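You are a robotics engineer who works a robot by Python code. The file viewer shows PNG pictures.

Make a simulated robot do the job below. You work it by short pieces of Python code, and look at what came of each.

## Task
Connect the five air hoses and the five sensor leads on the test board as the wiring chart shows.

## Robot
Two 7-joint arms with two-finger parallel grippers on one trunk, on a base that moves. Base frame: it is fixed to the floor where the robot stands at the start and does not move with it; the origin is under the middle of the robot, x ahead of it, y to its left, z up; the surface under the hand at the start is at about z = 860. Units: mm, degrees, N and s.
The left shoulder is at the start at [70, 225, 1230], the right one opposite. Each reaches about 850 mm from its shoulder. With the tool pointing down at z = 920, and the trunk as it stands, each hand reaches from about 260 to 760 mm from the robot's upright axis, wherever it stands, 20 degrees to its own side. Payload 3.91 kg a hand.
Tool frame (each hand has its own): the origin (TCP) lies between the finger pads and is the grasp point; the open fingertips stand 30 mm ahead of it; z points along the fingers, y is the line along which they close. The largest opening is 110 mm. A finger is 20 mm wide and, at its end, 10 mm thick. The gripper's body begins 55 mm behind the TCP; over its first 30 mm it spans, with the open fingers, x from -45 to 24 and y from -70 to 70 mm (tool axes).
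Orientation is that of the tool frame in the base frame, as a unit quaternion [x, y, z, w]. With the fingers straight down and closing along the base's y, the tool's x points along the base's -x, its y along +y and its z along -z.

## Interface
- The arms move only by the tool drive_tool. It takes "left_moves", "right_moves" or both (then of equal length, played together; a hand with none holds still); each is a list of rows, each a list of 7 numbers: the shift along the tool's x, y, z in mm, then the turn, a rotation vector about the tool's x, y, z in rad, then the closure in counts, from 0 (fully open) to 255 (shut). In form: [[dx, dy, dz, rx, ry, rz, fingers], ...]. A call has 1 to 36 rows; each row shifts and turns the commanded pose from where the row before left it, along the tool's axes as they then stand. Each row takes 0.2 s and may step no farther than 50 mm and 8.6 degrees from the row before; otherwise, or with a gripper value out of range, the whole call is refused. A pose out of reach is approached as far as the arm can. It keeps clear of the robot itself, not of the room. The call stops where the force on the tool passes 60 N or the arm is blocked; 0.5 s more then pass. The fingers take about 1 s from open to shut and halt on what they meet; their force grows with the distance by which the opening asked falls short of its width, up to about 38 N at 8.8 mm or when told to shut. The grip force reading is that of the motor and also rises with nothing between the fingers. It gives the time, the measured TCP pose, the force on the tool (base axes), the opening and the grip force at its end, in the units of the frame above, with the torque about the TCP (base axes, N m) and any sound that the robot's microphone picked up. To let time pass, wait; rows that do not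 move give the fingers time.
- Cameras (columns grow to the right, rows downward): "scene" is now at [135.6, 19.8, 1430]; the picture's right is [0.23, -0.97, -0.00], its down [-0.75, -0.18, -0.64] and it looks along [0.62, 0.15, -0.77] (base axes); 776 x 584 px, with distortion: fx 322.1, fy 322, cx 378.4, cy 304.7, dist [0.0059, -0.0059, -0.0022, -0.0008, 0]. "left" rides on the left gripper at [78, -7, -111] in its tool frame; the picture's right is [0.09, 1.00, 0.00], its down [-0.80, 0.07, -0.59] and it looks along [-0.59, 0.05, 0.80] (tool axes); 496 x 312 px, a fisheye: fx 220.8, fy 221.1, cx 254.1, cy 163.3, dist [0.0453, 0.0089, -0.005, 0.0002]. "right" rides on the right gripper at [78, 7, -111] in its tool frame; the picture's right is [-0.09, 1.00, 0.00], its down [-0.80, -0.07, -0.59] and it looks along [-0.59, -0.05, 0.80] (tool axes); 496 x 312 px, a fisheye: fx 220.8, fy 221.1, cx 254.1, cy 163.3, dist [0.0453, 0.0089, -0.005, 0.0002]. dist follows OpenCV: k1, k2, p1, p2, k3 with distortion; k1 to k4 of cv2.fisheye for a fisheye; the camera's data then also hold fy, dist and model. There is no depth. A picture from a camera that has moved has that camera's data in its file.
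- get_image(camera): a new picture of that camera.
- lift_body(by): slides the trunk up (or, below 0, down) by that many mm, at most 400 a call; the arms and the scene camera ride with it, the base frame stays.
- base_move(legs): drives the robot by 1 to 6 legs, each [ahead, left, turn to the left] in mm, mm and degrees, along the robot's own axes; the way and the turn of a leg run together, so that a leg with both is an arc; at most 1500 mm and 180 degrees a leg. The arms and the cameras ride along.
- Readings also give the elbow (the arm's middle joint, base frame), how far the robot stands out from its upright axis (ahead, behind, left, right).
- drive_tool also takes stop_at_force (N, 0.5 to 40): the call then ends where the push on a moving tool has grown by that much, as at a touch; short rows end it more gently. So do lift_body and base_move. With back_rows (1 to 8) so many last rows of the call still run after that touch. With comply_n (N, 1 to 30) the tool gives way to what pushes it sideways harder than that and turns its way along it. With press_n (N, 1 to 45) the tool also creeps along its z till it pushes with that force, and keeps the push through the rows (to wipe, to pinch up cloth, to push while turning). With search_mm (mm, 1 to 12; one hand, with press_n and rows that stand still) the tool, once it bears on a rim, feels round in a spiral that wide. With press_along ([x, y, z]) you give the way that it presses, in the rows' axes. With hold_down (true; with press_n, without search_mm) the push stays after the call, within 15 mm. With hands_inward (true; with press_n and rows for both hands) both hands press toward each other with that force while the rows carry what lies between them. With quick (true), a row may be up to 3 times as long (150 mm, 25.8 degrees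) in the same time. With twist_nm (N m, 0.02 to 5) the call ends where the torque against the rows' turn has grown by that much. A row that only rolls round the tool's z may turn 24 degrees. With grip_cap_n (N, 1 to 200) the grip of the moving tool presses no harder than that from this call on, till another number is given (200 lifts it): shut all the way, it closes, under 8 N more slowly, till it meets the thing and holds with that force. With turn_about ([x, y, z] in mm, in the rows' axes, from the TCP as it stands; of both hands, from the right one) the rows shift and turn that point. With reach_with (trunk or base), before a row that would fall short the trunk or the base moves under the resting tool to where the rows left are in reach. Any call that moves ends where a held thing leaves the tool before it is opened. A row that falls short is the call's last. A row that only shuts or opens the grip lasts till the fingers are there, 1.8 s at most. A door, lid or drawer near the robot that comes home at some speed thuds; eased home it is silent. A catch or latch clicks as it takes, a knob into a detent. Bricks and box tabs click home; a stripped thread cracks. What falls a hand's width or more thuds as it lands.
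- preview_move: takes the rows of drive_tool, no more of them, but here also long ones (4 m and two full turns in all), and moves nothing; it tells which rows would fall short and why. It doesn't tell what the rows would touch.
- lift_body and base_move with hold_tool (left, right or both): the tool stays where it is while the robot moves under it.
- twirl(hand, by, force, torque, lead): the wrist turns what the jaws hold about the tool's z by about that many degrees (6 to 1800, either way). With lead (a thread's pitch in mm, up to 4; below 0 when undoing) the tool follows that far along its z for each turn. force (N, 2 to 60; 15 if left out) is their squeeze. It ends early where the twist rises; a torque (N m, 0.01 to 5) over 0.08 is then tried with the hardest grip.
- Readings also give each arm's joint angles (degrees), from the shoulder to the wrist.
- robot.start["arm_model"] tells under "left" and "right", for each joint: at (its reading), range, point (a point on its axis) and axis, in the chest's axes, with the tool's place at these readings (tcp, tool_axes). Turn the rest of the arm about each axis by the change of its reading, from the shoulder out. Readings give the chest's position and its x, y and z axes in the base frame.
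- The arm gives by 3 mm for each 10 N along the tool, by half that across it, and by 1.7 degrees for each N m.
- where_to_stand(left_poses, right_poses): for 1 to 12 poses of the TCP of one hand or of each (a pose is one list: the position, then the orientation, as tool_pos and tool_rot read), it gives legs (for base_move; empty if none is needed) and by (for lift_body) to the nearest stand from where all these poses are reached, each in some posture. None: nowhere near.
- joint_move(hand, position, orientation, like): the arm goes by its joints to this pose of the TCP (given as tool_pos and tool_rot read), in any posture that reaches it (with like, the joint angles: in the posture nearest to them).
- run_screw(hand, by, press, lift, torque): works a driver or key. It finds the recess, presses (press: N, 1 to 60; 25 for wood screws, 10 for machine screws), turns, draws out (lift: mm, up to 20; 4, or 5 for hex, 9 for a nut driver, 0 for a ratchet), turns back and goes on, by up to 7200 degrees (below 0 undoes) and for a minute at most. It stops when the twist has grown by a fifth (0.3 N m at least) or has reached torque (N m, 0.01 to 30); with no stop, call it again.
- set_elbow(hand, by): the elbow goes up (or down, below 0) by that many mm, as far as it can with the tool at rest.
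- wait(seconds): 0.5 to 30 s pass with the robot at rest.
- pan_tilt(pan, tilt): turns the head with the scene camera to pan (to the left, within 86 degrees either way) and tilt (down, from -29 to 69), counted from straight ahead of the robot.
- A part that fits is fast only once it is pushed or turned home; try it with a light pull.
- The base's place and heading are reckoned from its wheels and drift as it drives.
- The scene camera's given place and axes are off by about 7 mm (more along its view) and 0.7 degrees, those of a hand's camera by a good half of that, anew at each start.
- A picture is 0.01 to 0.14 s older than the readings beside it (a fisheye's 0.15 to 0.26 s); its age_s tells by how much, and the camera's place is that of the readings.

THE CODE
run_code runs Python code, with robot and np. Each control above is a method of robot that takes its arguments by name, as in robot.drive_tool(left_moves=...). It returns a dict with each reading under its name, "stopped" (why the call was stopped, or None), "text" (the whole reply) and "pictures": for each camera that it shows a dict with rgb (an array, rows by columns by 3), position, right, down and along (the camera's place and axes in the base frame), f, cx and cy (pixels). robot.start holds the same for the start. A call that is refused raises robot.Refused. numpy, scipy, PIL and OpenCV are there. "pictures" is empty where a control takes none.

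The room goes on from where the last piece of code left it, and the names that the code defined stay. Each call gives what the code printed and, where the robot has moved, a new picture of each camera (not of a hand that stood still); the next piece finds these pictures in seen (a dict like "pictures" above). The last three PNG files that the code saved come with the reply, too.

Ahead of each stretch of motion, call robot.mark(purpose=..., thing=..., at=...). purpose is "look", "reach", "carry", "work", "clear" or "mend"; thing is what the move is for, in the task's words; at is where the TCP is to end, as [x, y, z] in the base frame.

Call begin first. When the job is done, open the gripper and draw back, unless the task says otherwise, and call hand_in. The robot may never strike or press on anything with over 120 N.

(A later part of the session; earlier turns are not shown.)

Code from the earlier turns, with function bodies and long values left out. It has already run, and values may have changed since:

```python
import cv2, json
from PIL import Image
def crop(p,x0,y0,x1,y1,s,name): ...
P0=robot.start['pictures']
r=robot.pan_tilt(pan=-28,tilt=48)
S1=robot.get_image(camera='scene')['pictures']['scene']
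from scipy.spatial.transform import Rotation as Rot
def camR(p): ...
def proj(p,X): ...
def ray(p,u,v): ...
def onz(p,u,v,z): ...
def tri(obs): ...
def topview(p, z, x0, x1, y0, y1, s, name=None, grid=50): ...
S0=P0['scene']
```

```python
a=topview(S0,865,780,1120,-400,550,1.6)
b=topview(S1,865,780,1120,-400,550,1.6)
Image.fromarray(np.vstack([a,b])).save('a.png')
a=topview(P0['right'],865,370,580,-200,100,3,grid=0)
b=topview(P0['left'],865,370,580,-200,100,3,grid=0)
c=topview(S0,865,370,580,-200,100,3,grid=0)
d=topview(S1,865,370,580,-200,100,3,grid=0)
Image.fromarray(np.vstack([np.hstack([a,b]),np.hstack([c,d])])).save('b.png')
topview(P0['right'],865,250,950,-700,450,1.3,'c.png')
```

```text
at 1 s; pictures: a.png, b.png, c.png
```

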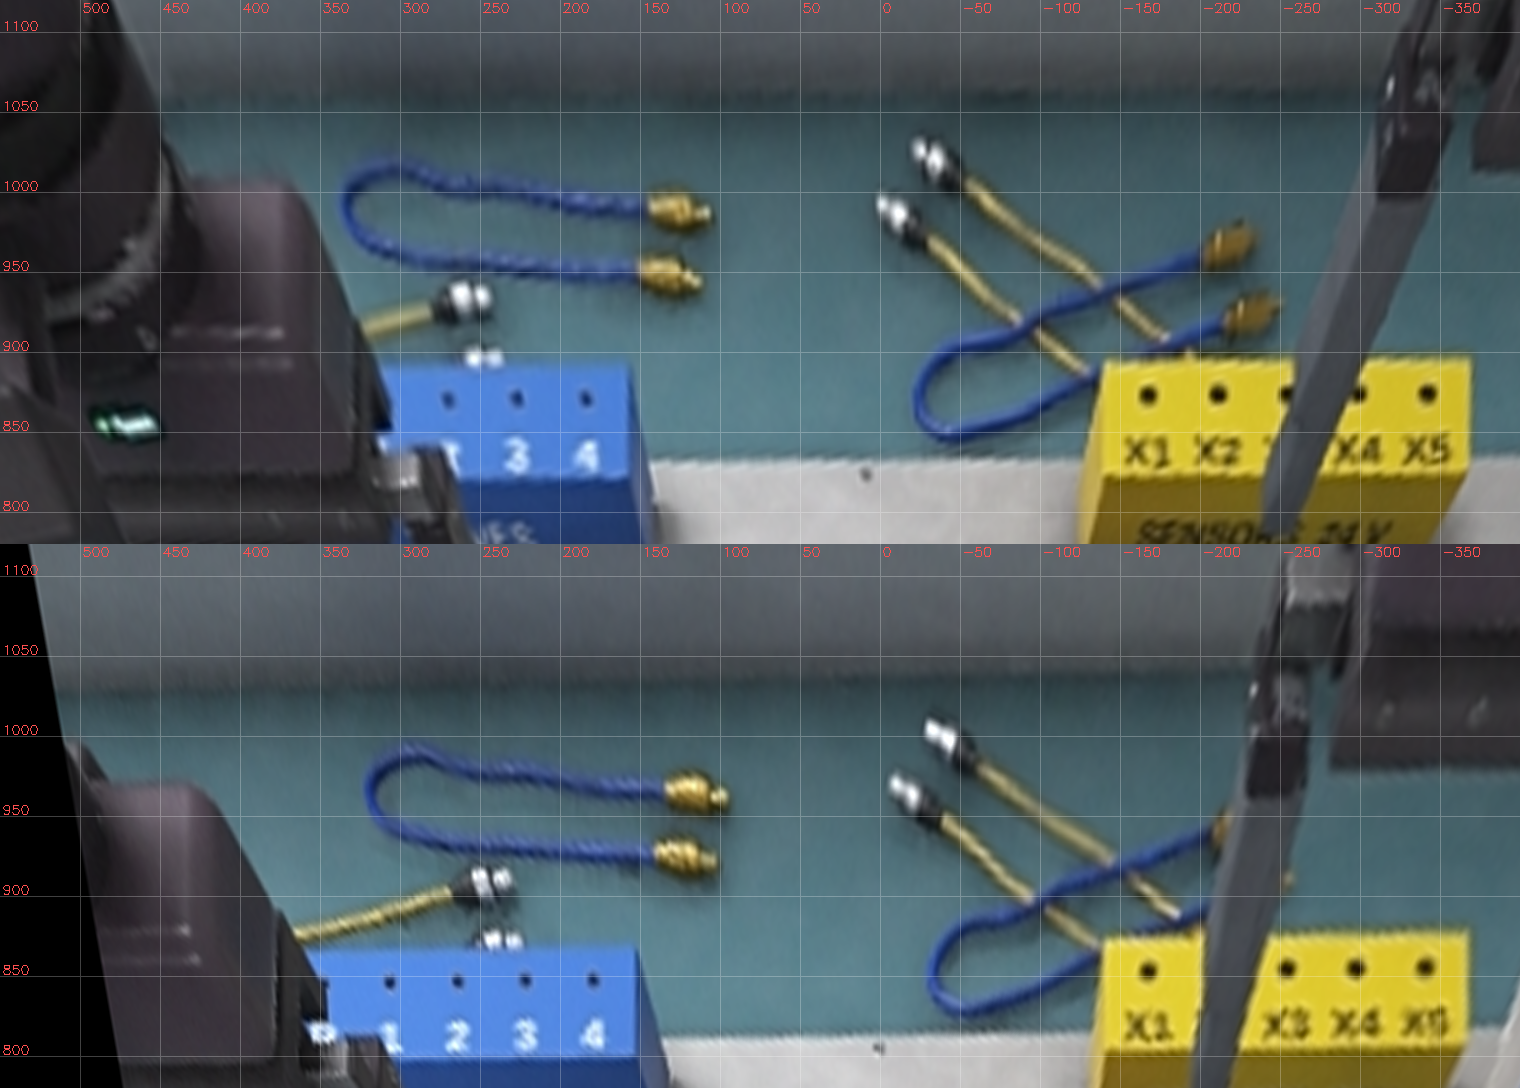

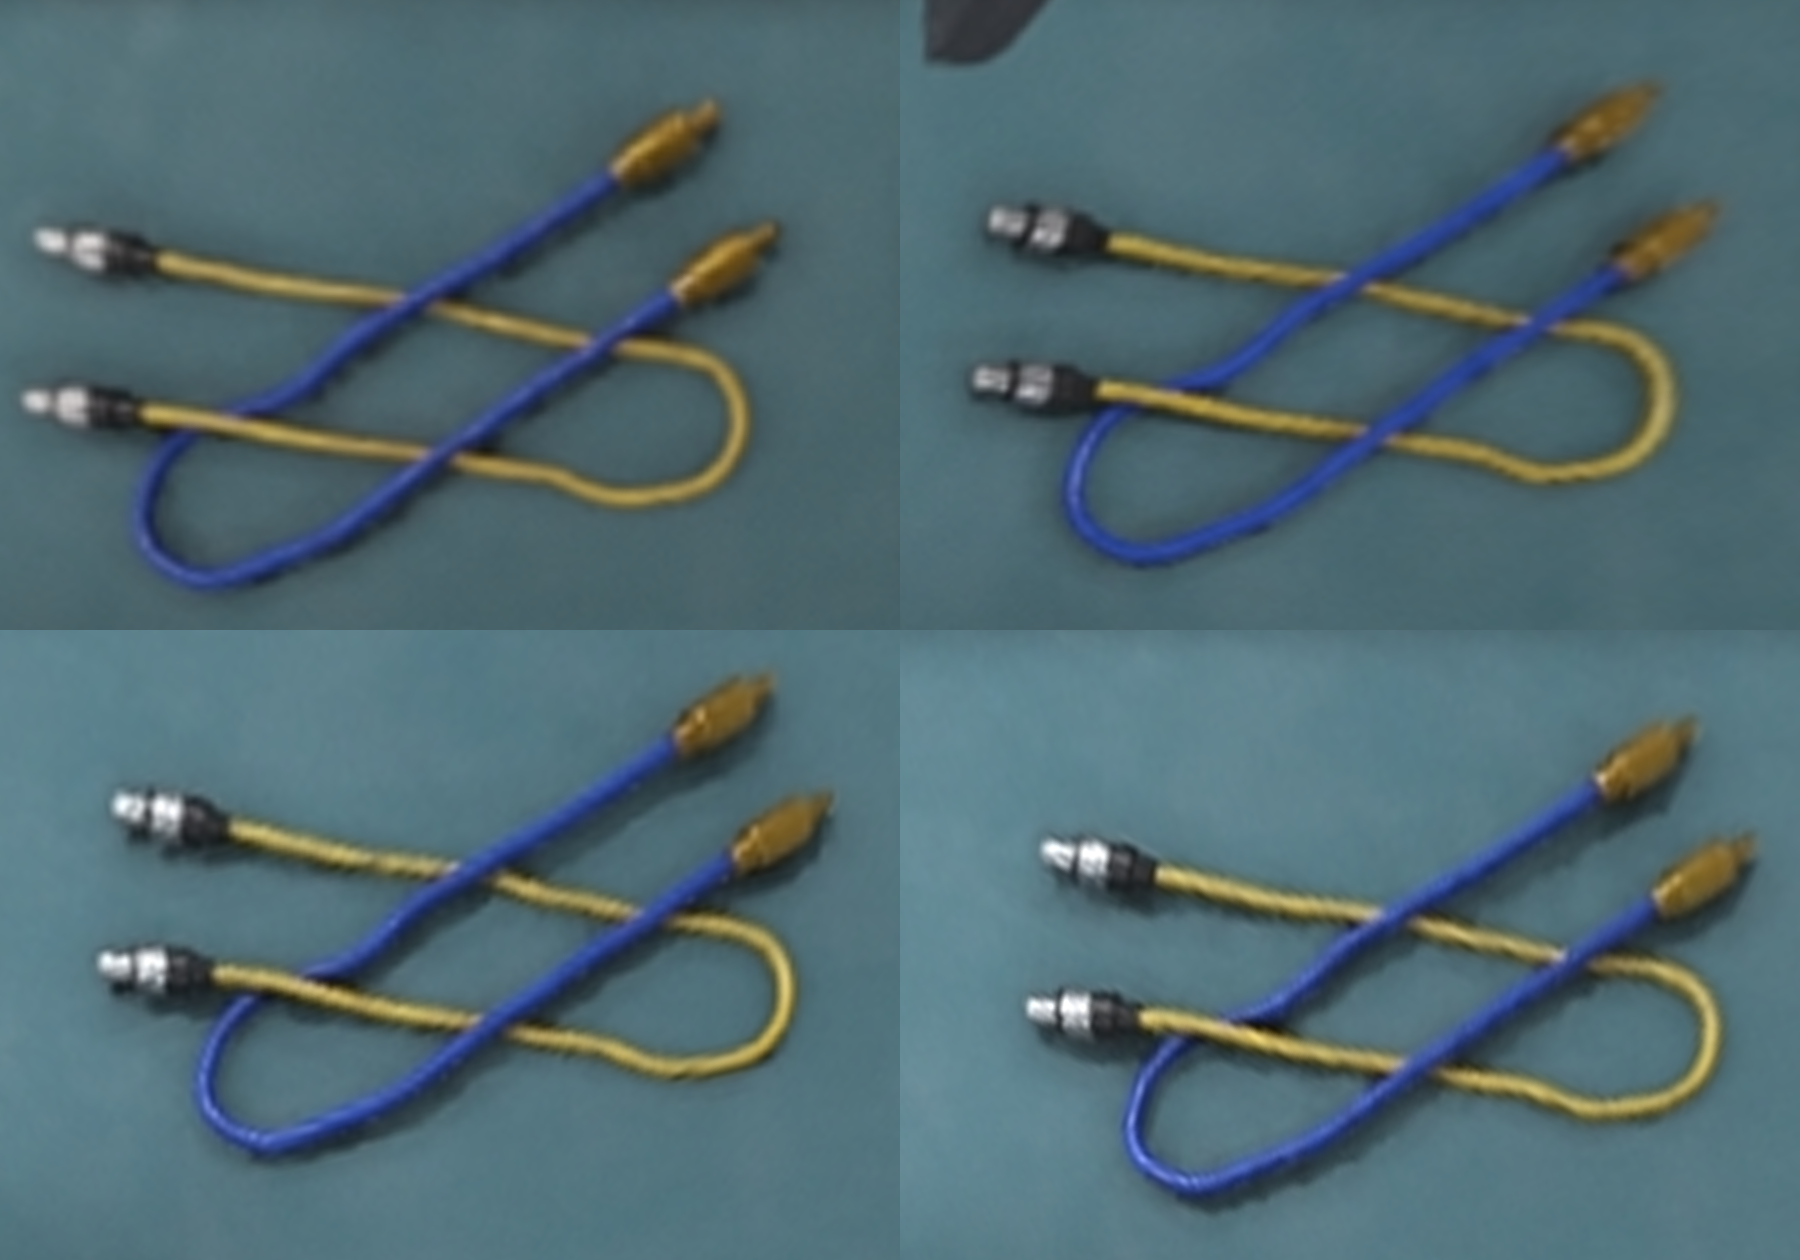

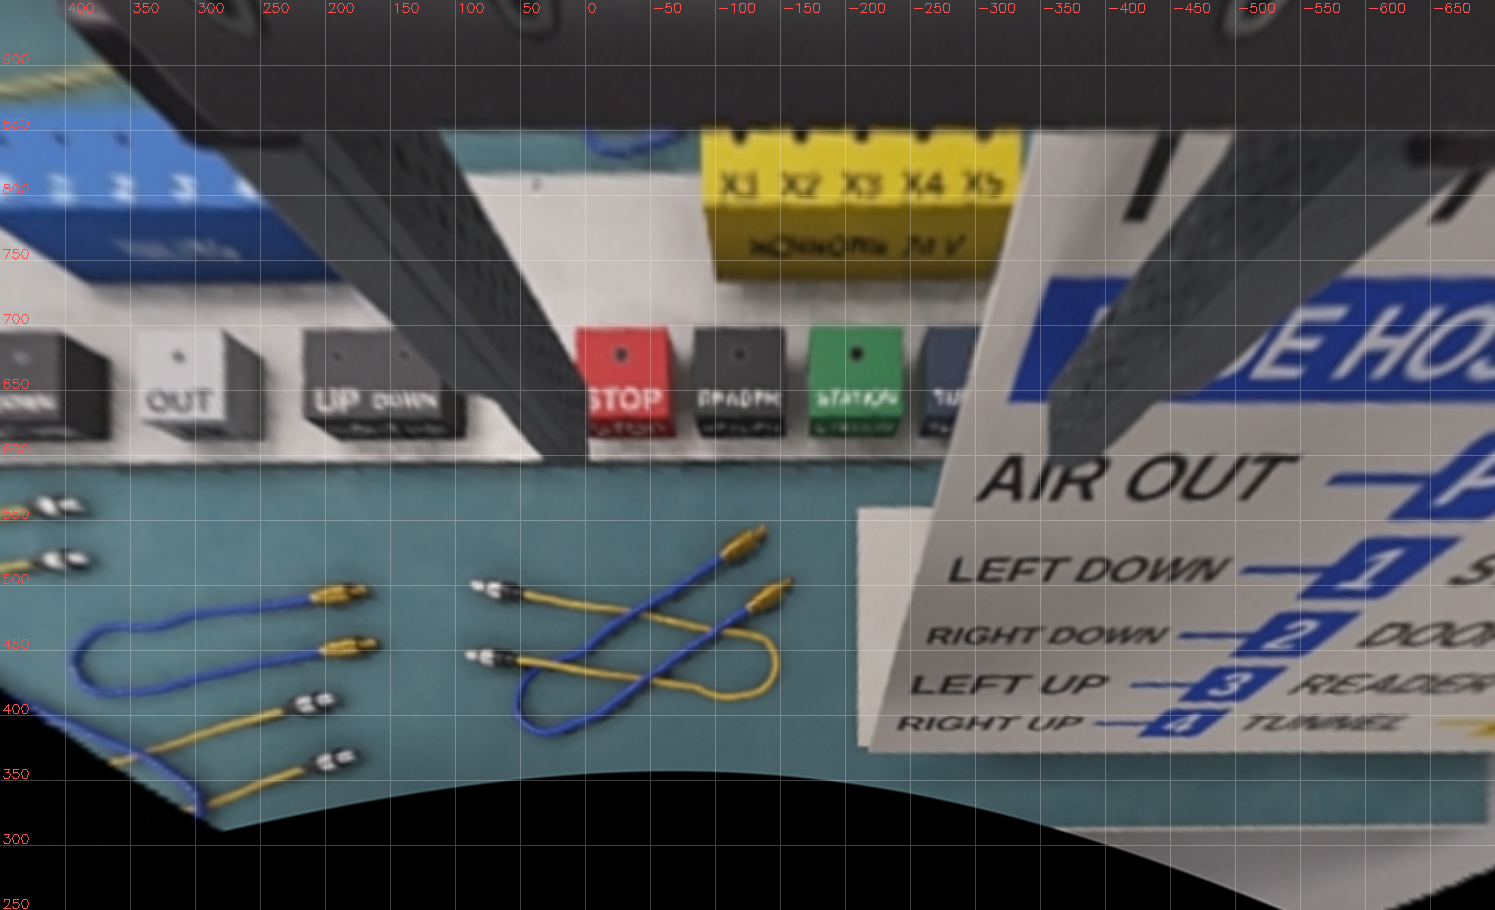

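```python
L0=P0['left']; R0=P0['right']
def uvtop(p,c,r,x1,y1,s,z=865): return proj(p,[x1-r/s,y1-c/s,z])
def refine(p,uv,rad=3):
    g=p['rgb'].astype(float).max(2)
    u,v=uv
    for it in range(3):
        iu,iv=int(round(u)),int(round(v))
        w=g[iv-rad:iv+rad+1,iu-rad:iu+rad+1]
        bg=np.median(w); d=np.clip(bg-w-0.25*(bg-w.min()),0,None)
        yy,xx=np.mgrid[-rad:rad+1,-rad:rad+1]
        d=d*(xx**2+yy**2<=rad**2+1)
        u=iu+(d*xx).sum()/d.sum(); v=iv+(d*yy).sum()/d.sum()
    return np.array([u,v])
obs0={
 'S0':(S0,600,{'LU':(236,321),'LD':(300,321),'RU':(597,319),'RD':(660,318),'STOP':(866,318),'READER':(978,318),'STATION':(1090,317),'TUNNEL':(1202,317),'2':(429,103),'3':(485,103),'4':(541,102),'X1':(998,100),'X2':(1055,99),'X5':(1225,98),'sFL':(176,420),'sFM':(769,419),'sBM':(769,163)}),
 'S1':(S1,450,{'LU':(56,347),'LD':(119,347),'AIR':(264,345),'RU':(411,343),'RD':(474,343),'STOP':(677,341),'READER':(788,340),'STATION':(899,339),'TUNNEL':(1011,338),'1':(187,135),'2':(242,134),'3':(297,133),'4':(352,132),'X1':(803,126),'X3':(916,124),'X4':(972,124),'X5':(1028,123),'sFM':(584,439),'sBM':(584,188)}),
 'L0':(L0,600,{'LD':(291,345),'AIR':(447,342),'RU':(603,342),'RD':(672,341),'STOP':(890,339),'READER':(1009,338),'STATION':(1128,337),'DOOR':(1367,335),'X2':(1134,102),'X3':(1198,101),'X4':(1261,101),'X5':(1326,100),'sFL':(157,442)}),
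 'R0':(R0,450,{'AIR':(178,356),'RU':(337,356),'STOP':(621,354),'READER':(739,354),'STATION':(856,353),'2':(122,138),'1':(60,138),'sBM':(537,184)})}
O={}
for k,(p,y1,dd) in obs0.items():
    for n,(c,r_) in dd.items():
        O.setdefault(n,[]).append((k,p,*refine(p,uvtop(p,c,r_,950,y1,1.3),2)))
for n,l in O.items():
    ll=[a[1:] for a in l if a[0]!='S0']
    if len(ll)>1:
        X,e=tri(ll); print(n,np.round(X,1),[a[0] for a in l if a[0]!='S0'],e)
# chart corners
print('chart TL',tri([(S1,367,207),(R0,203,250)]))
for z in (1100,1150,1200): print(z,onz(S1,367,207,z),onz(S0,636,234,z),onz(S1,565,146,z))
print('BL',tri([(S1,406,365),(R0,218,15),(S0,564,416)]))
print('wheel',onz(S0,200,478,100),onz(S0,200,478,250),onz(S1,380,530,100),onz(S1,560,447,800),onz(S1,560,447,1100))
def Rpose(az,beta,mode):
    # az: azimuth (deg) of the camera side; mode 'pick': plug level, pointing to az; 'ins': plug pointing down
    d=np.array([np.cos(np.radians(az)),np.sin(np.radians(az)),0]); up=np.array([0,0,1.]); b=np.radians(beta)
    a,n=(d,up) if mode=='pick' else (-up,d)
    z=np.cos(b)*a-np.sin(b)*n; x=np.sin(b)*a+np.cos(b)*n
    return np.stack([x,np.cross(z,x),z],1)
def pose7(p,R): return [float(v) for v in p]+[float(v) for v in Rot.from_matrix(R).as_quat()]
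for nm,pp,az in [('H4',(930,125,867),-92),('H4b',(965,120,867),-92),('Y5',(995,-35,867),55),('H5',(945,-220,867),-72)]:
    R=Rpose(az,40,'pick'); q=pose7(np.array(pp)-25*R[:,2],R)
    print(nm,'L',robot.where_to_stand(left_poses=[q])); print(nm,'R',robot.where_to_stand(right_poses=[q]))
```

```text
LD [747.1 406.4 797. ] ['S1', 'L0'] [array([0. , 0.7]), array([-0.2,  0.5])]
RU [642.2 138.1 913.3] ['S1', 'L0', 'R0'] [array([-10.5,   2.3]), array([-5. , -1.2]), array([-4.4,  0.1])]
RD [685.   84.6 867.5] ['S1', 'L0'] [array([-0.1, -0.3]), array([ 0. , -0.3])]
STOP [648.1 -52.4 908. ] ['S1', 'L0', 'R0'] [array([-7.5,  1.8]), array([-2.8, -1.3]), array([-5.3,  0.6])]
READER [ 650.4 -133.3  905.9] ['S1', 'L0', 'R0'] [array([-6.2,  1.6]), array([-1.9, -1.2]), array([-5.1,  0.8])]
STATION [ 652.6 -214.8  903.9] ['S1', 'L0', 'R0'] [array([-5.4,  1.5]), array([-1.2, -1.2]), array([-5.,  1.])]
2 [706.  204.  983.2] ['S1', 'R0'] [array([-1.8, -2.4]), array([-0.7, -2.2])]
X5 [ 788.2 -311.9  920.8] ['S1', 'L0'] [array([-0.3, -0.9]), array([ 0.1, -0.9])]
sBM [731.3  -1.7 939.6] ['S1', 'R0'] [array([-2.6, -3.7]), array([-1.4, -4.1])]
AIR [636.9 239.9 918.6] ['S1', 'L0', 'R0'] [array([-12.4,   2.4]), array([-6.1, -1.1]), array([-3.4, -0.4])]
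1 [707.8 239.  981.6] ['S1', 'R0'] [array([-1.9, -2.6]), array([-0.7, -2.2])]
X3 [ 791.2 -234.8  918.1] ['S1', 'L0'] [array([-0.4, -0.9]), array([ 0.1, -1. ])]
X4 [ 789.8 -273.4  919.1] ['S1', 'L0'] [array([-0.4, -1. ]), array([ 0.1, -1. ])]
chart TL (array([ 298.08326509, -122.30559922, 1327.61579472]), [array([  2.3, -12.3]), array([-1203., -1250.])])
1100 [ 622.56314774 -277.56827282 1100.        ] [ 643.49603202 -287.84421676 1100.        ] [ 640.37664224 -834.58711483 1100.        ]
1150 [ 548.64193073 -241.77297519 1150.        ] [ 566.54208777 -241.23145664 1150.        ] [ 563.78152933 -715.18046295 1150.        ]
1200 [ 474.72071371 -205.97767756 1200.        ] [ 489.58814353 -194.61869653 1200.        ] [ 487.18641641 -595.77381107 1200.        ]
BL (array([ 373.68577682, -213.0055404 ,  945.78756155]), [array([-5.8, -0.8]), array([-4.6, -1. ]), array([1.4, 3. ])])
wheel [239.96745908 725.53740122 100.        ] [228.19669302 645.94295747 250.        ] [ 265.24761827 -121.00728876  100.        ] [ 148.4636163  -440.12680236  800.        ] [ 139.7618553 -250.096727  1100.       ]
H4 L {'stopped': None, 'text': 'legs: [[300.0, 75.0, 0.0], [0.0, 0.0, -15.0]]\nby: -100.0', 'legs': [[300.0, 75.0, 0.0], [0.0, 0.0, -15.0]], 'by': -100.0, 'pictures': {}}
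H4 R {'stopped': None, 'text': 'legs: [[300.0, 375.0, 0.0], [0.0, 0.0, 30.0]]\nby: 0.0', 'legs': [[300.0, 375.0, 0.0], [0.0, 0.0, 30.0]], 'by': 0.0, 'pictures': {}}
H4b L {'stopped': None, 'text': 'legs: [[300.0, 0.0, 0.0], [0.0, 0.0, -30.0]]\nby: -100.0', 'legs': [[300.0, 0.0, 0.0], [0.0, 0.0, -30.0]], 'by': -100.0, 'pictures': {}}
H4b R {'stopped': None, 'text': 'legs: [[300.0, 300.0, 0.0], [0.0, 0.0, 30.0]]\nby: -100.0', 'legs': [[300.0, 300.0, 0.0], [0.0, 0.0, 30.0]], 'by': -100.0, 'pictures': {}}
Y5 L {'stopped': None, 'text': 'legs: [[300.0, -150.0, 0.0], [0.0, 0.0, -30.0]]\nby: 0.0', 'legs': [[300.0, -150.0, 0.0], [0.0, 0.0, -30.0]], 'by': 0.0, 'pictures': {}}
Y5 R {'stopped': None, 'text': 'legs: [[300.0, 0.0, 0.0], [0.0, 0.0, 15.0]]\nby: 0.0', 'legs': [[300.0, 0.0, 0.0], [0.0, 0.0, 15.0]], 'by': 0.0, 'pictures': {}}
H5 L {'stopped': None, 'text': 'legs: [[300.0, -150.0, 0.0], [0.0, 0.0, -15.0]]\nby: 0.0', 'legs': [[300.0, -150.0, 0.0], [0.0, 0.0, -15.0]], 'by': 0.0, 'pictures': {}}
H5 R {'stopped': None, 'text': 'legs: [[300.0, 75.0, 0.0], [0.0, 0.0, 15.0]]\nby: 0.0', 'legs': [[300.0, 75.0, 0.0], [0.0, 0.0, 15.0]], 'by': 0.0, 'pictures': {}}
at 1 s; pictures: scene
```

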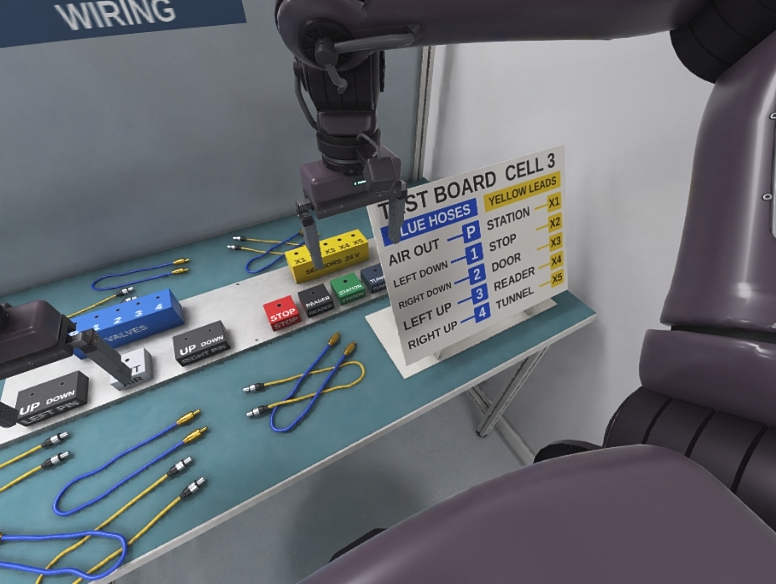

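```python
from scipy.optimize import least_squares
extra={
 'S0':(S0,600,{'h1a':(546,569),'h1b':(555,621),'y2a':(516,680),'y2b':(538,735),'y3a':(750,568),'y3b':(743,631),'h3a':(945,530),'h3b':(968,582),'y1b':(277,535),'y1a':(271,484),'cbBL':(1073,486),'cbFL':(1071,720),'h2a':(224,651),'h2b':(205,686)}),
 'S1':(S1,450,{'h1a':(364,590),'h1b':(373,641),'y2a':(335,698),'y2b':(356,753),'y3a':(566,587),'y3b':(559,650),'h3a':(758,549),'h3b':(783,600),'y1b':(99,558),'y1a':(93,507),'cbBL':(889,505),'cbFL':(887,738)}),
 'L0':(L0,600,{'h1a':(533,591),'h1b':(542,642),'y2a':(503,699),'y2b':(524,755),'y3a':(741,586),'y3b':(736,650),'h3a':(935,547),'h3b':(961,597),'y1b':(260,556),'cbBL':(1061,501),'cbFL':(1059,735),'h2a':(205,673),'h2b':(186,708)}),
 'R0':(R0,450,{'h1a':(311,600),'h1b':(320,652),'y2a':(283,711),'y2b':(303,770),'y3a':(523,594),'y3b':(517,660),'h3a':(722,558),'h3b':(748,608),'cbBL':(858,508),'cbFL':(858,746)})}
for k,(p,y1,dd) in extra.items():
    for n,(c,r_) in dd.items():
        O.setdefault(n,[]).append((k,p,*uvtop(p,c,r_,950,y1,1.3)))
def adj(p,e):
    q=dict(p); M=Rot.from_rotvec(np.radians(e[3:6])).as_matrix()
    q['position']=p['position']+e[:3]
    for k in ('right','down','along'): q[k]=M@p[k]
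    return q
names=[n for n in O if len(O[n])>1]
cams={'S0':S0,'S1':S1,'L0':L0,'R0':R0}; ck=list(cams)
sig={'S0':(7,1.2),'S1':(7,1.2),'L0':(3,.5),'R0':(3,.5)}
def ba(x,ret=False):
    E=x[:24].reshape(4,6); X=x[24:].reshape(-1,3); C={k:adj(cams[k],E[i]) for i,k in enumerate(ck)}
    r=[]
    for j,n in enumerate(names):
        for k,p,u,v in O[n]:
            e=(proj(C[k],X[j])-[u,v]); r+=list(e/0.4)
            if ret and np.abs(e).max()>0.7: print('   big',n,k,np.round(e,1))
    for i,k in enumerate(ck): r+=list(E[i,:3]/sig[k][0])+list(E[i,3:]/sig[k][1])
    I={n:X[j] for j,n in enumerate(names)}
    for grp in (['LU','LD','AIR','RU','RD','STOP','READER','STATION','TUNNEL'],['1','2','3','4','X1','X3','X4','X5'],['h1a','h1b','y2a','y2b','y3a','y3b','h3a','h3b','y1b','h2a','h2b']):
        z=np.array([I[g][2] for g in grp]); r+=list((z-z.mean())/1.0)
    return np.array(r)
X0=np.array([onz(O[n][0][1],O[n][0][2],O[n][0][3],890) for n in names])
s=least_squares(ba,np.r_[np.zeros(24),X0.ravel()],loss='soft_l1')
ba(s.x,True)
print(np.round(s.x[:24].reshape(4,6),2))
W={n:s.x[24+3*j:27+3*j] for j,n in enumerate(names)}
for n in names: print(n,np.round(W[n],1))
C0={k:adj(cams[k],s.x[:24].reshape(4,6)[i]) for i,k in enumerate(ck)}
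```

```text
big sBM S1 [-0.3 -0.9]
   big sBM R0 [-0.2 -2.7]
   big y3b L0 [ 0.8 -0.1]
   big h3a S0 [-0.8 -0.1]
[[-7.8   7.63  5.25  0.26  0.6   0.29]
 [ 0.29 13.12  4.84  0.64  0.11  0.32]
 [-1.79 -2.81  1.43  0.15  0.1  -0.07]
 [ 4.2  -0.03 -7.68 -0.26 -0.14 -0.15]]
LU [643.8 399.9 910.4]
LD [643.5 354.4 910.6]
RU [645.1 143.9 910.3]
RD [645.9  98.7 910.2]
STOP [645.9 -46.4 910.5]
READER [ 646.3 -125.7  910.5]
STATION [ 646.7 -204.4  910.6]
TUNNEL [ 647.3 -283.3  910.5]
2 [756.8 249.3 941. ]
3 [757.4 212.  941. ]
4 [757.3 174.7 941. ]
X1 [ 759.3 -128.6  941. ]
X2 [ 759.2 -166.   941. ]
X5 [ 759.7 -278.5  941.2]
sFL [594.9 462.8 885.9]
sFM [605.3  22.6 876.4]
sBM [794.   23.  880.9]
AIR [644.6 249.3 910.3]
1 [757.1 286.9 940.9]
X3 [ 760.  -203.9  941. ]
X4 [ 759.7 -241.1  941. ]
h1a [489.6 189.  878. ]
h1b [451.4 182.2 877.8]
y2a [408.6 211.4 876.7]
y2b [366.6 195.3 877.1]
y3a [492.5  35.  877.6]
y3b [444.8  39.8 877.8]
h3a [ 520.7 -110.2  877.3]
h3b [ 483.1 -129.2  876.9]
y1b [515.5 392.7 877.5]
y1a [551.7 395.1 880.7]
cbBL [ 558.7 -210.5  871. ]
cbFL [ 381.6 -210.4  870.3]
h2a [428.6 433.4 877.5]
h2b [402.4 447.8 877.4]
at 1 s; pictures: none, as the robot has not moved
```

```python
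AM=robot.start['arm_model']
def rotm(ax,a):
    x,y,z=ax; c,s_=np.cos(a),np.sin(a); C=1-c
    return np.array([[c+x*x*C,x*y*C-z*s_,x*z*C+y*s_],[y*x*C+z*s_,c+y*y*C,y*z*C-x*s_],[z*x*C-y*s_,z*y*C+x*s_,c+z*z*C]])
AMn={h:dict(at=np.array(m['at']),rg=np.array(m['range']),pt=np.array(m['point']),ax=np.array(m['axis'])/np.linalg.norm(m['axis'],axis=1)[:,None],tcp=np.array(m['tcp']),R=np.array(m['tool_axes']).T) for h,m in AM.items()}
def fk(h,q):
    m=AMn[h]; R=np.eye(3); t=np.zeros(3); P=[];A=[]
    for i in range(7):
        p=R@m['pt'][i]+t; a=R@m['ax'][i]; P.append(p);A.append(a)
        M=rotm(a,np.radians(q[i]-m['at'][i])); R=M@R; t=M@(t-p)+p
    return R@m['tcp']+t,R@m['R'],np.array(P),np.array(A)
def ik(h,p,R,q0,it=60,marg=2,center=0.0):
    m=AMn[h]; q=np.array(q0,float); lo=m['rg'][:,0]+marg; hi=m['rg'][:,1]-marg; q=np.clip(q,lo,hi)
    for k in range(it):
        x,Rc,P,A=fk(h,q); e=np.r_[p-x,200*Rot.from_matrix(R@Rc.T).as_rotvec()]
        n=np.linalg.norm(e)
        if n<0.3 and (center==0 or k>it-15): break
        J=np.vstack([np.cross(A,x-P).T,200*A.T])
        ee=e*min(1,80/max(n,1e-9)); free=np.ones(7,bool)
        for _ in range(3):
            Jf=J*free; Ji=Jf.T@np.linalg.inv(Jf@Jf.T+25*np.eye(6)); dq=np.degrees(Ji@ee)
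            if center and k<=it-15:
                u=(q-(lo+hi)/2)/((hi-lo)/2); g=-center*u**7*10*free
                dq+=(np.eye(7)-Ji@Jf)@g*free
            b=((q+dq>hi)&(q>=hi-1e-6))|((q+dq<lo)&(q<=lo+1e-6))
            if not b.any(): break
            free&=~b
        q=np.clip(q+dq,lo,hi)
    return q,n
rng=np.random.default_rng(0)
def iksols(h,p,R,n=12):
    m=AMn[h]; out=[]
    for k in range(n):
        q0=m['at'] if k==0 else rng.uniform(m['rg'][:,0],m['rg'][:,1])
        q,e=ik(h,p,R,q0,70,center=1)
        if e<1: out.append((np.minimum(q-m['rg'][:,0],m['rg'][:,1]-q).min(),q))
    return sorted(out,key=lambda a:-a[0])
import time
t0=time.time()
print('TL',tri([(C0['S0'],636,234),(C0['S1'],367,207),(C0['R0'],204,255)][:2]), 'BL',tri([(C0['S1'],406,365),(C0['R0'],218,15),(C0['S0'],564,416)]))
for y in (-215,-225,-235):
    for c,u,v in (('S1',367,207),('S0',636,234)):
        w=ray(C0[c],u,v); print(y,c,np.round(C0[c]['position']+w*(y-C0[c]['position'][1])/w[1]))
for b in (0,130):
  ch=np.array([9+b,1,1227])
  for nm,pp,az,mode in [('h1a',(490,175,877),-83,'pick'),('AIR',(645,249,925),180,'ins'),('P',(757,324,955),180,'ins'),('P',(757,324,955),135,'ins'),('P',(757,324,955),90,'ins'),('P',(757,324,955),-135,'ins')]:
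    R=Rpose(az,40,mode); so=iksols('left',np.array(pp)-22*R[:,2]-ch,R,8)
    print(b,nm,az,[(round(a),np.round(q).astype(int).tolist(),np.round(fk('left',q)[2][3]+ch).astype(int).tolist()) for a,q in so[:1]])
print(time.time()-t0)
```

```text
TL (array([ 524.28751184, -210.89909572, 1170.20621749]), [array([-0.1,  0.8]), array([-0.2, -0.6])]) BL (array([ 379.92385796, -211.23813997,  921.83652336]), [array([0.5, 0.2]), array([-0.4, -0.2]), array([-0.8, -0.8])])
-215 S1 [ 532. -215. 1164.]
-215 S0 [ 532. -215. 1166.]
-225 S1 [ 553. -225. 1149.]
-225 S0 [ 549. -225. 1155.]
-235 S1 [ 575. -235. 1135.]
-235 S0 [ 565. -235. 1144.]
0 h1a -83 [(36, [78, 66, -104, 97, -33, 31, -136], [212, 491, 1194])]
0 AIR 180 [(36, [78, 55, -89, 96, -48, -31, 119], [261, 458, 1190])]
0 P 180 [(38, [85, 44, -91, 63, -46, -13, 105], [304, 418, 1206])]
0 P 135 [(31, [62, 11, 41, 33, -42, -78, -36], [340, 294, 1105])]
0 P 90 []
0 P -135 [(27, [53, 4, -20, 49, 49, -71, 7], [326, 240, 1064])]
130 h1a -83 [(16, [-50, 118, 0, 122, 3, 25, -126], [324, 491, 1304])]
130 AIR 180 [(19, [71, 72, -85, 125, -50, -41, 127], [312, 504, 1192])]
130 P 180 [(36, [83, 67, -91, 100, -48, -24, 114], [340, 493, 1211])]
130 P 135 [(38, [86, 66, -94, 83, -46, 18, 67], [342, 493, 1217])]
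130 P 90 [(15, [97, 34, -132, 36, -58, 73, 17], [462, 379, 1245])]
130 P -135 []
1.5131144523620605
at 1 s; pictures: none, as the robot has not moved
```

```python
from scipy.spatial.transform import Slerp
ST=dict(robot.start)
def upd(r):
    for k,v in r.items():
        if k not in('pictures','text'): ST[k]=v
    return r
upd(r)
def cur(h): return np.array(ST[h+'_tool_pos'],float),Rot.from_quat(ST[h+'_tool_rot']).as_matrix()
def G(w): return float(np.clip(255*(1-w/110),0,255))
def rows_from(poses,p0,R0):
    rows=[]
    for p,R,g in poses:
        rows.append([float(v) for v in R0.T@(p-p0)]+[float(v) for v in Rot.from_matrix(R0.T@R).as_rotvec()]+[float(g)]); p0,R0=p,R
    return rows
def lin(p0,R0,p1,R1,g,step=45,ang=8,n=None,off=np.zeros(3)):
    # straight line of the point 'off' (tool axes); p0,p1 are TCP places
    rv=Rot.from_matrix(R0.T@R1).as_rotvec()
    if n is None: n=max(1,int(np.ceil(max(np.linalg.norm(p1-p0)/step,np.degrees(np.linalg.norm(rv))/ang))))
    a0=p0+R0@off; a1=p1+R1@off; out=[]
    for i in range(1,n+1):
        R=R0@Rot.from_rotvec(rv*i/n).as_matrix(); out.append((a0+(a1-a0)*i/n-R@off,R,g))
    return out
def Rg(az,tilt):
    # camera side toward azimuth az; fingers lean by tilt from straight down toward that side (below 0: away from it)
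    d=np.array([np.cos(np.radians(az)),np.sin(np.radians(az)),0]); up=np.array([0,0,1.]); t=np.radians(tilt)
    z=-np.cos(t)*up+np.sin(t)*d; x=np.cos(t)*d+np.sin(t)*up
    return np.stack([x,np.cross(z,x),z],1)
def aztilt(R):
    y=R[:,1]; d=np.cross([0,0,1.],y); d/=np.linalg.norm(d)
    return np.degrees(np.arctan2(d[1],d[0])),np.degrees(np.arctan2(R[:,2]@d,-R[2,2]))
print(aztilt(cur('left')[1]),aztilt(Rg(-83,45)),np.abs(Rg(-83,50)-Rpose(-83,40,'pick')).max(),np.abs(Rg(180,-40)-Rpose(180,40,'ins')).max())
def prev(h,wps):
    p,R=cur(h); poses=[(np.array(a,float),Rg(b,c),0) for a,b,c in wps]
    return robot.preview_move(**{h+'_moves':rows_from(poses,p,R)})['text']
print('A',prev('left',[((470,230,1050),230,25),((485,230,950),277,48),((488,192,892),277,48),((488,192,1000),277,40),((560,170,1020),230,0),((630,145,1000),180,-42),((630,145,940),180,-42)]))
print('B',prev('left',[((470,230,1050),140,-25),((485,230,950),97,-42),((488,192,892),97,-42),((488,192,1000),97,-40),((560,170,1020),50,0),((630,145,1000),0,48),((630,145,940),0,48)]))
print('A right',prev('right',[((470,0,1100),230,25),((485,230,950),277,48),((488,192,892),277,48),((488,192,1000),277,40),((560,170,1020),230,0),((630,145,1000),180,-42),((630,145,940),180,-42)]))
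```

```text
(np.float64(180.0), np.float64(0.11459152082900123)) (np.float64(-83.0), np.float64(45.0)) 1.1102230246251565e-16 0.0
A left hand would fall short: row 1, 2, 3, 4, 5, 6 (row 1: joint 5, 7 at its end (1 is at the shoulder); short by 9.0 mm and 10.0 degrees; another posture of the arm reaches the last pose; with reach_with the robot looks for a place from which the rows are in reach)
B every row is in reach
A right right hand would fall short: row 1, 2, 3, 4, 5, 6, 7 (row 1: the arm would meet the robot's body; short by 34.0 mm and 11.0 degrees; another posture of the arm reaches the last pose; with reach_with the robot looks for a place from which the rows are in reach)
at 1 s; pictures: scene
```

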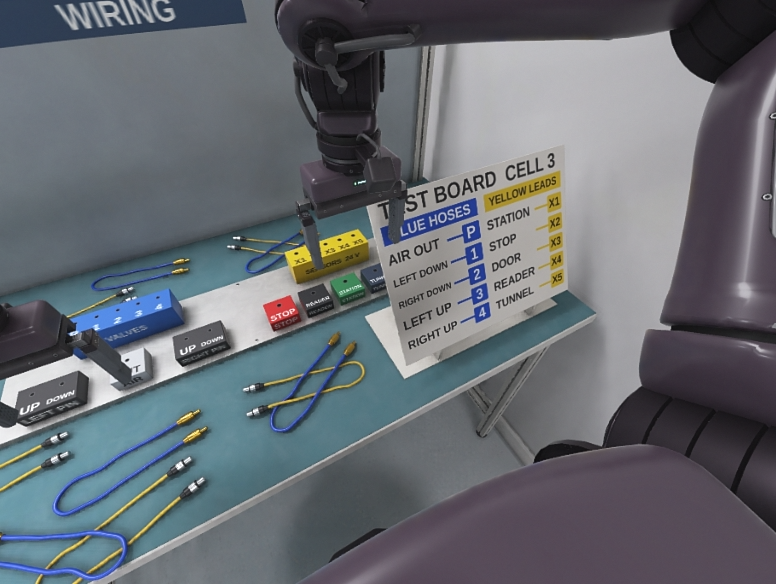

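```python
from scipy.interpolate import PchipInterpolator
CMD={}
def path(h,wps,g,step=42,ang=7.5,start=None,ease=True):
    # wps: (pos, az, tilt[, opening]); a smooth curve through them
    p0,R0=start if start is not None else cur(h)
    az0,t0=aztilt(R0); az0+=360*np.round((AZ[h]-az0)/360)
    K=[np.r_[p0,az0,t0]]+[np.r_[np.array(w[0],float),w[1],w[2]] for w in wps]; K=np.array(K)
    gs=[(w[3] if len(w)>3 else g) for w in wps]
    dR=Rot.from_matrix(Rg(az0,t0).T@R0).as_rotvec()
    D=np.diff(K,axis=0); seg=np.maximum(np.maximum(np.linalg.norm(D[:,:3],axis=1)/step,np.hypot(D[:,3],D[:,4])/ang),1e-3)
    T=np.r_[0,np.cumsum(seg)]; f=PchipInterpolator(T,K,axis=0)
    tt=np.linspace(0,T[-1],600); Q=f(tt); d=np.diff(Q,axis=0)
    S=np.r_[0,np.cumsum(np.maximum(np.linalg.norm(d[:,:3],axis=1)/step,np.hypot(d[:,3],d[:,4])/ang)+1e-9)]
    n=int(np.ceil(S[-1]+(1.0 if ease and S[-1]>1.2 else 0))); n=max(n,1)
    w=np.ones(n)
    if ease and n>2: w[0]=0.55; w[-1]=0.45
    ts=np.interp(np.cumsum(w)/w.sum()*S[-1],S,tt); out=[]
    for t in ts:
        k=f(t); i=min(np.searchsorted(T[1:],t-1e-9),len(gs)-1)
        out.append((k[:3],Rg(k[3],k[4])@Rot.from_rotvec(dR*max(0,1-t/T[1])).as_matrix(),G(gs[i])))
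    return out
AZ={'left':180.,'right':180.}
def brief(r,h):
    p,R=cur(h); a,t=aztilt(R); a+=360*np.round((AZ[h]-a)/360)
    print(f"t={r['clock']} {h} p={p} az={a:.1f} tilt={t:.1f} roll={np.degrees(R[2,1]):.1f} F={r[h+'_ft_force']} w={r[h+'_width']} gf={r[h+'_gripper_force']} q={r[h+'_joint angles']} elbow={r[h+'_elbow']} stop={r['stopped']}")
    known=('clock','left_','right_','trunk travel','robot x','stands out','chest','head pan')
    for l in r['text'].split('\n'):
        if l.strip() and not l.startswith(known): print('   >',l)
def go(h,wps,g,check=True,step=42,ang=7.5,tail=0,**kw):
    ps=path(h,wps,g,step,ang); ps+= [ps[-1]]*tail
    rows=rows_from(ps,*cur(h))
    if check:
        t=robot.preview_move(**{h+'_moves':rows[:36]})['text']
        if 'every row is in reach' not in t: print('NOT RUN:',t); return None
    for i in range(0,len(rows),36):
        r=upd(robot.drive_tool(**{h+'_moves':rows[i:i+36]},**kw))
        if r['stopped']: break
    AZ[h]=wps[-1][1]; brief(r,h); return r
def pic(c): return robot.get_image(camera=c)['pictures'][c]
def big(p,name,s=3): crop(p,0,0,p['rgb'].shape[1],p['rgb'].shape[0],s,name)
def dirv(az): return np.array([np.cos(np.radians(az)),np.sin(np.radians(az)),0])
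robot.mark(purpose="reach", thing="air hose plug", at=[489,190,900])
upd(robot.pan_tilt(pan=8,tilt=50))
r=go('left',[((487,215,985),97,-42)],30)
L1=pic('left'); S2=pic('scene'); R1=pic('right')
big(L1,'a.png'); crop(S2,130,130,530,430,4,'b.png')
```

```text
t=6.8 left p=[485.6 214.  986.1] az=97.1 tilt=-42.1 roll=0.3 F=[-0.9, 0.5, 0.6] w=30.4 gf=0.1 q=[111.1, 68.3, -123.8, 105.3, -41.8, 32.6, 52.9] elbow=[191.6, 497.8, 1266.5] stop=None
   > left joints allow a turn about the tool's z of: [230.0, -120.0]
at 7 s; pictures: scene, left, a.png, b.png
```

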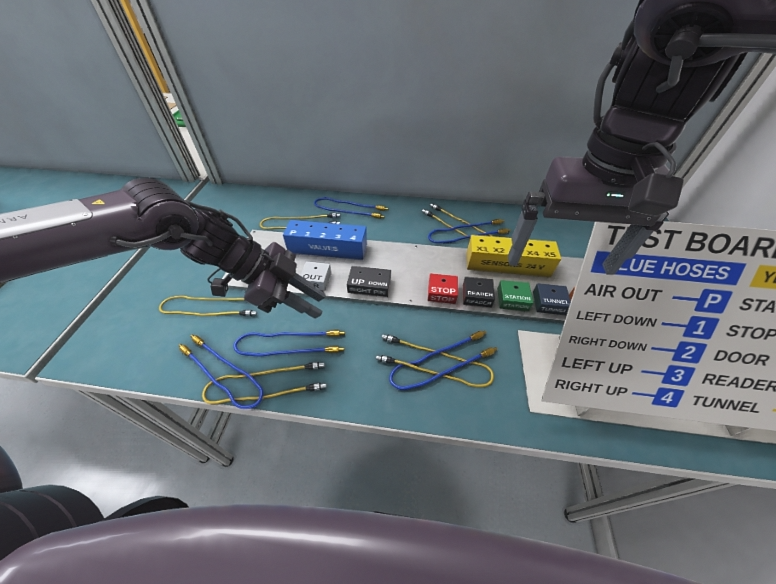

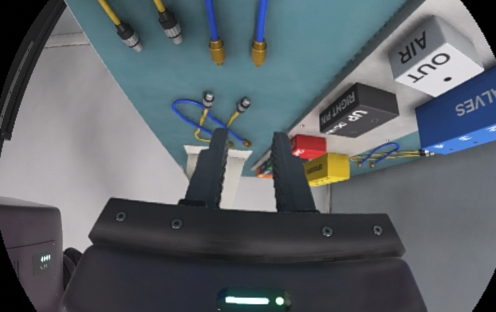

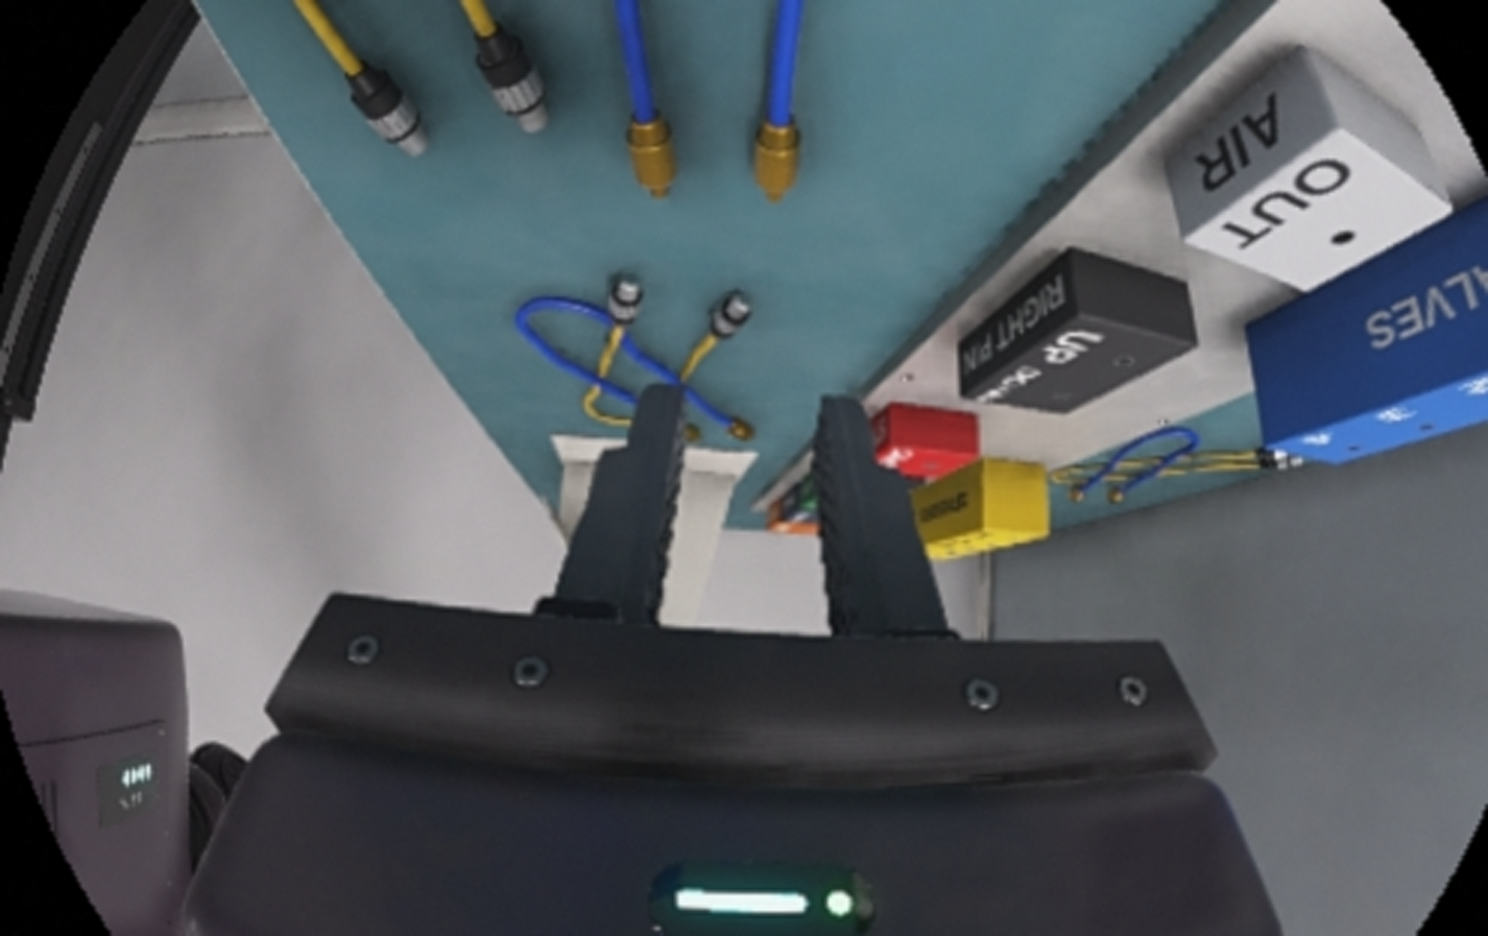

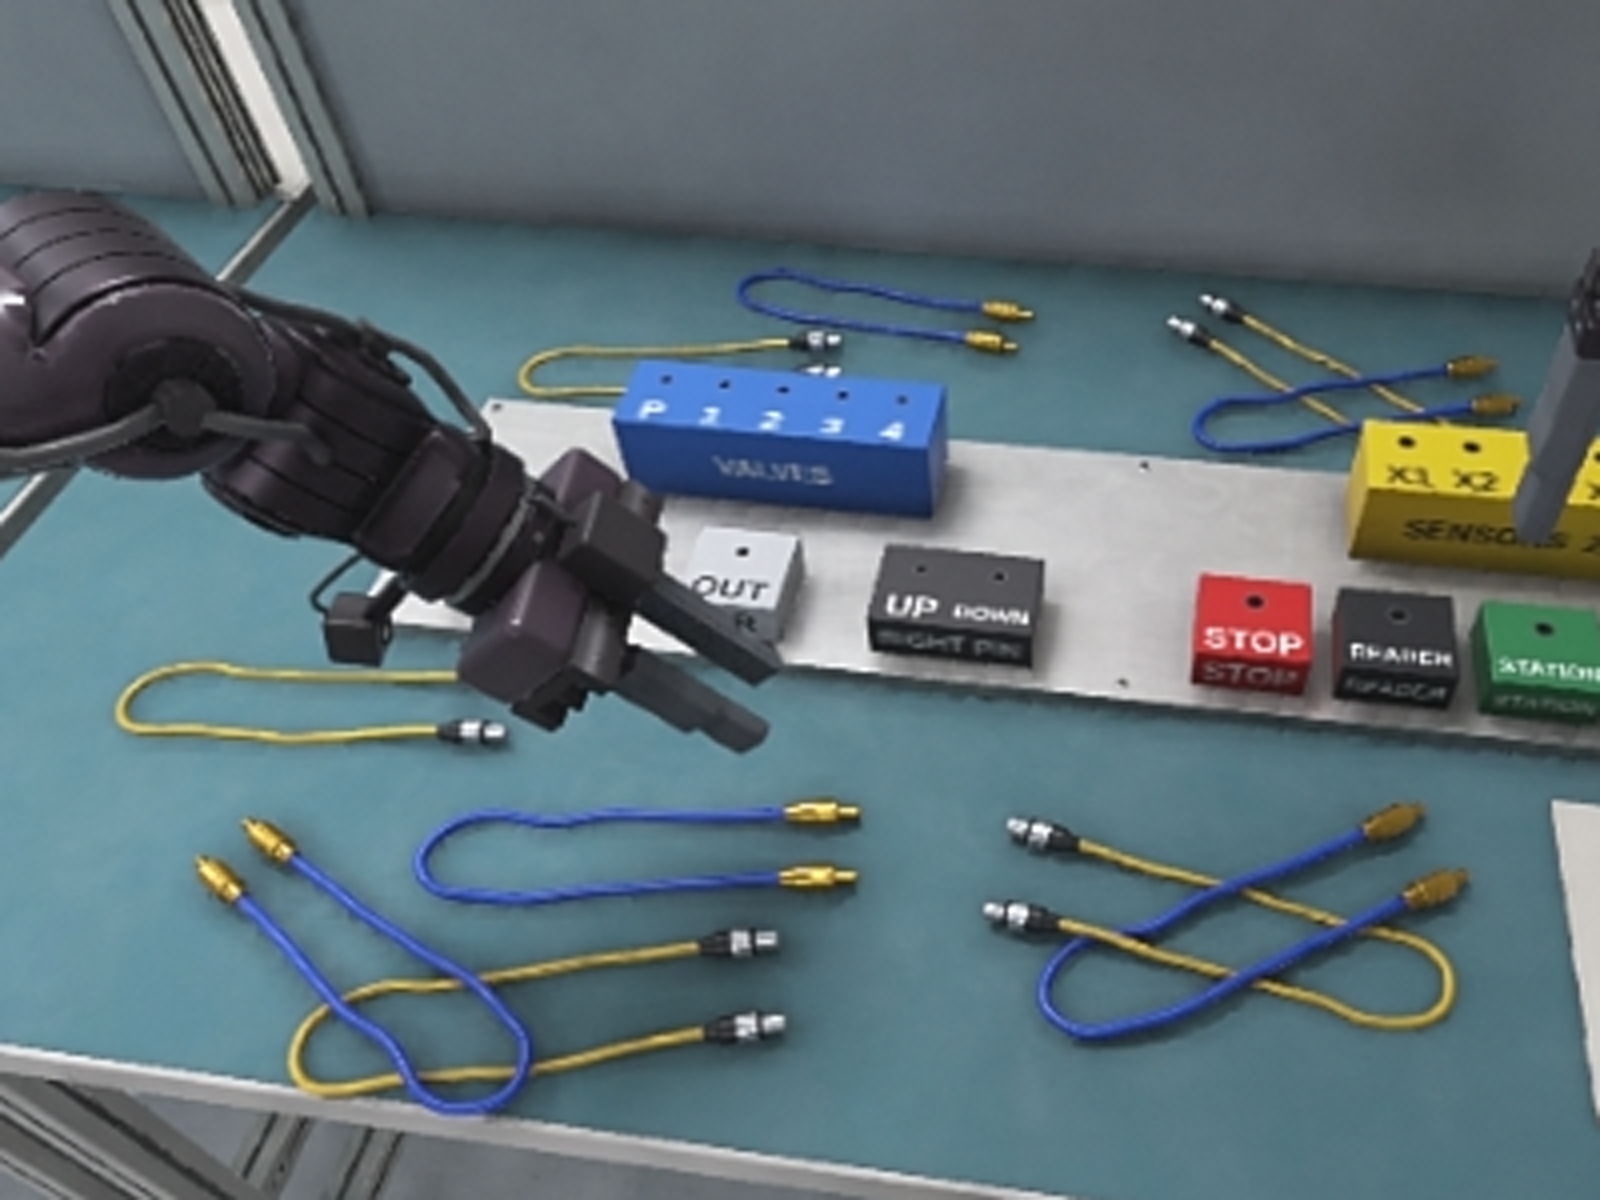

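```python
def toolpic(p,h):
    q=dict(p); q['T']=cur(h); q['h']=h; q['w']=ST[h+'_width']; return q
L1=toolpic(L1,'left')
L0['T']=(np.array(robot.start['left_tool_pos']),Rot.from_quat(robot.start['left_tool_rot']).as_matrix()); L0['h']='left'; L0['w']=110.1
R0['T']=(np.array(robot.start['right_tool_pos']),Rot.from_quat(robot.start['right_tool_rot']).as_matrix()); R0['h']='right'; R0['w']=109.9
for P_ in (L0,L1,R0):
    p,R=P_['T']; print('cam in tool',np.round(R.T@(P_['position']-p),2),np.round(camR(P_)@R,4).tolist())
    print(np.round(proj(P_,[p+R@np.array([x,s_*P_['w']/2,30]) for s_ in(-1,1) for x in (10,7)])*3+1,0).tolist())
for u,v in [(60,212),(2,198),(65,2),(10,138),(45,45),(63,300)]:
    w=ray(L1,u,v); print((u,v),np.round(w,3),[np.round(L1['position']+w*(y-L1['position'][1])/w[1]).tolist() for y in (100,0,-100)])
def zoom(p,uv,half,s,pts=None,name=None):
    u,v=int(round(uv[0])),int(round(uv[1])); hx,hy=(half,half) if np.isscalar(half) else half
    im=cv2.copyMakeBorder(p['rgb'],200,200,200,200,cv2.BORDER_CONSTANT)[v-hy+200:v+hy+200,u-hx+200:u+hx+200]
    im=cv2.resize(im,None,fx=s,fy=s,interpolation=cv2.INTER_CUBIC); u0,v0=u-hx,v-hy
    stp=10 if hx<=70 else 20
    for a in range((u0//stp+1)*stp,u0+2*hx,stp):
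        x=int((a-u0+.5)*s); cv2.line(im,(x,0),(x,8),(255,0,0),1); cv2.putText(im,str(a),(x-12,20),0,0.4,(255,0,0),1)
    for a in range((v0//stp+1)*stp,v0+2*hy,stp):
        y=int((a-v0+.5)*s); cv2.line(im,(0,y),(8,y),(255,0,0),1); cv2.putText(im,str(a),(10,y+4),0,0.4,(255,0,0),1)
    if pts is not None:
        for q in np.reshape(pts,(-1,2)): cv2.circle(im,(int((q[0]-u0+.5)*s),int((q[1]-v0+.5)*s)),2,(0,255,0),-1)
    if name: Image.fromarray(im).save(name)
    return im
p,R=L1['T']
zoom(L1,(240,85),(70,65),10,proj(L1,[W['h1a'],W['h1b'],W['y2a'],W['y3a'],W['y3b']]+[p+R@np.array([x,s_*L1['w']/2,30]) for s_ in(-1,1) for x in (10,7)]),'a.png')
zoom(L1,(400,110),(96,70),7,proj(L1,[W[k] for k in ('AIR','RU','RD','STOP','4','3','sFM')]),'b.png')
```

```text
cam in tool [  78.62   -7.8  -110.74] [[0.0887, 0.9961, 0.0008], [-0.8005, 0.0717, -0.595], [-0.5927, 0.0521, 0.8038]]
[[541.0, 356.0], [542.0, 367.0], [992.0, 392.0], [989.0, 403.0]]
cam in tool [  78.22   -6.75 -110.57] [[0.0881, 0.9961, 0.0022], [-0.8006, 0.0721, -0.5949], [-0.5927, 0.0507, 0.8038]]
[[703.0, 364.0], [702.0, 376.0], [832.0, 375.0], [830.0, 386.0]]
cam in tool [  79.03    7.16 -111.28] [[-0.0913, 0.9958, 0.0001], [-0.7986, -0.0731, -0.5975], [-0.5949, -0.0547, 0.8019]]
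[[539.0, 391.0], [542.0, 401.0], [988.0, 354.0], [987.0, 365.0]]
(60, 212) [-0.601 -0.793  0.096] [[277.0, 100.0, 1045.0], [201.0, 0.0, 1057.0], [126.0, -100.0, 1070.0]]
(2, 198) [-0.77  -0.634  0.075] [[166.0, 100.0, 1045.0], [44.0, 0.0, 1056.0], [-77.0, -100.0, 1068.0]]
(65, 2) [-0.621 -0.487 -0.614] [[151.0, 100.0, 708.0], [23.0, 0.0, 581.0], [-104.0, -100.0, 455.0]]
(10, 138) [-0.771 -0.622 -0.137] [[160.0, 100.0, 962.0], [36.0, 0.0, 940.0], [-88.0, -100.0, 917.0]]
(45, 45) [-0.683 -0.556 -0.473] [[162.0, 100.0, 808.0], [39.0, 0.0, 722.0], [-84.0, -100.0, 637.0]]
(63, 300) [-0.54  -0.732  0.416] [[282.0, 100.0, 1154.0], [208.0, 0.0, 1211.0], [134.0, -100.0, 1268.0]]
at 7 s; pictures: a.png, b.png
```

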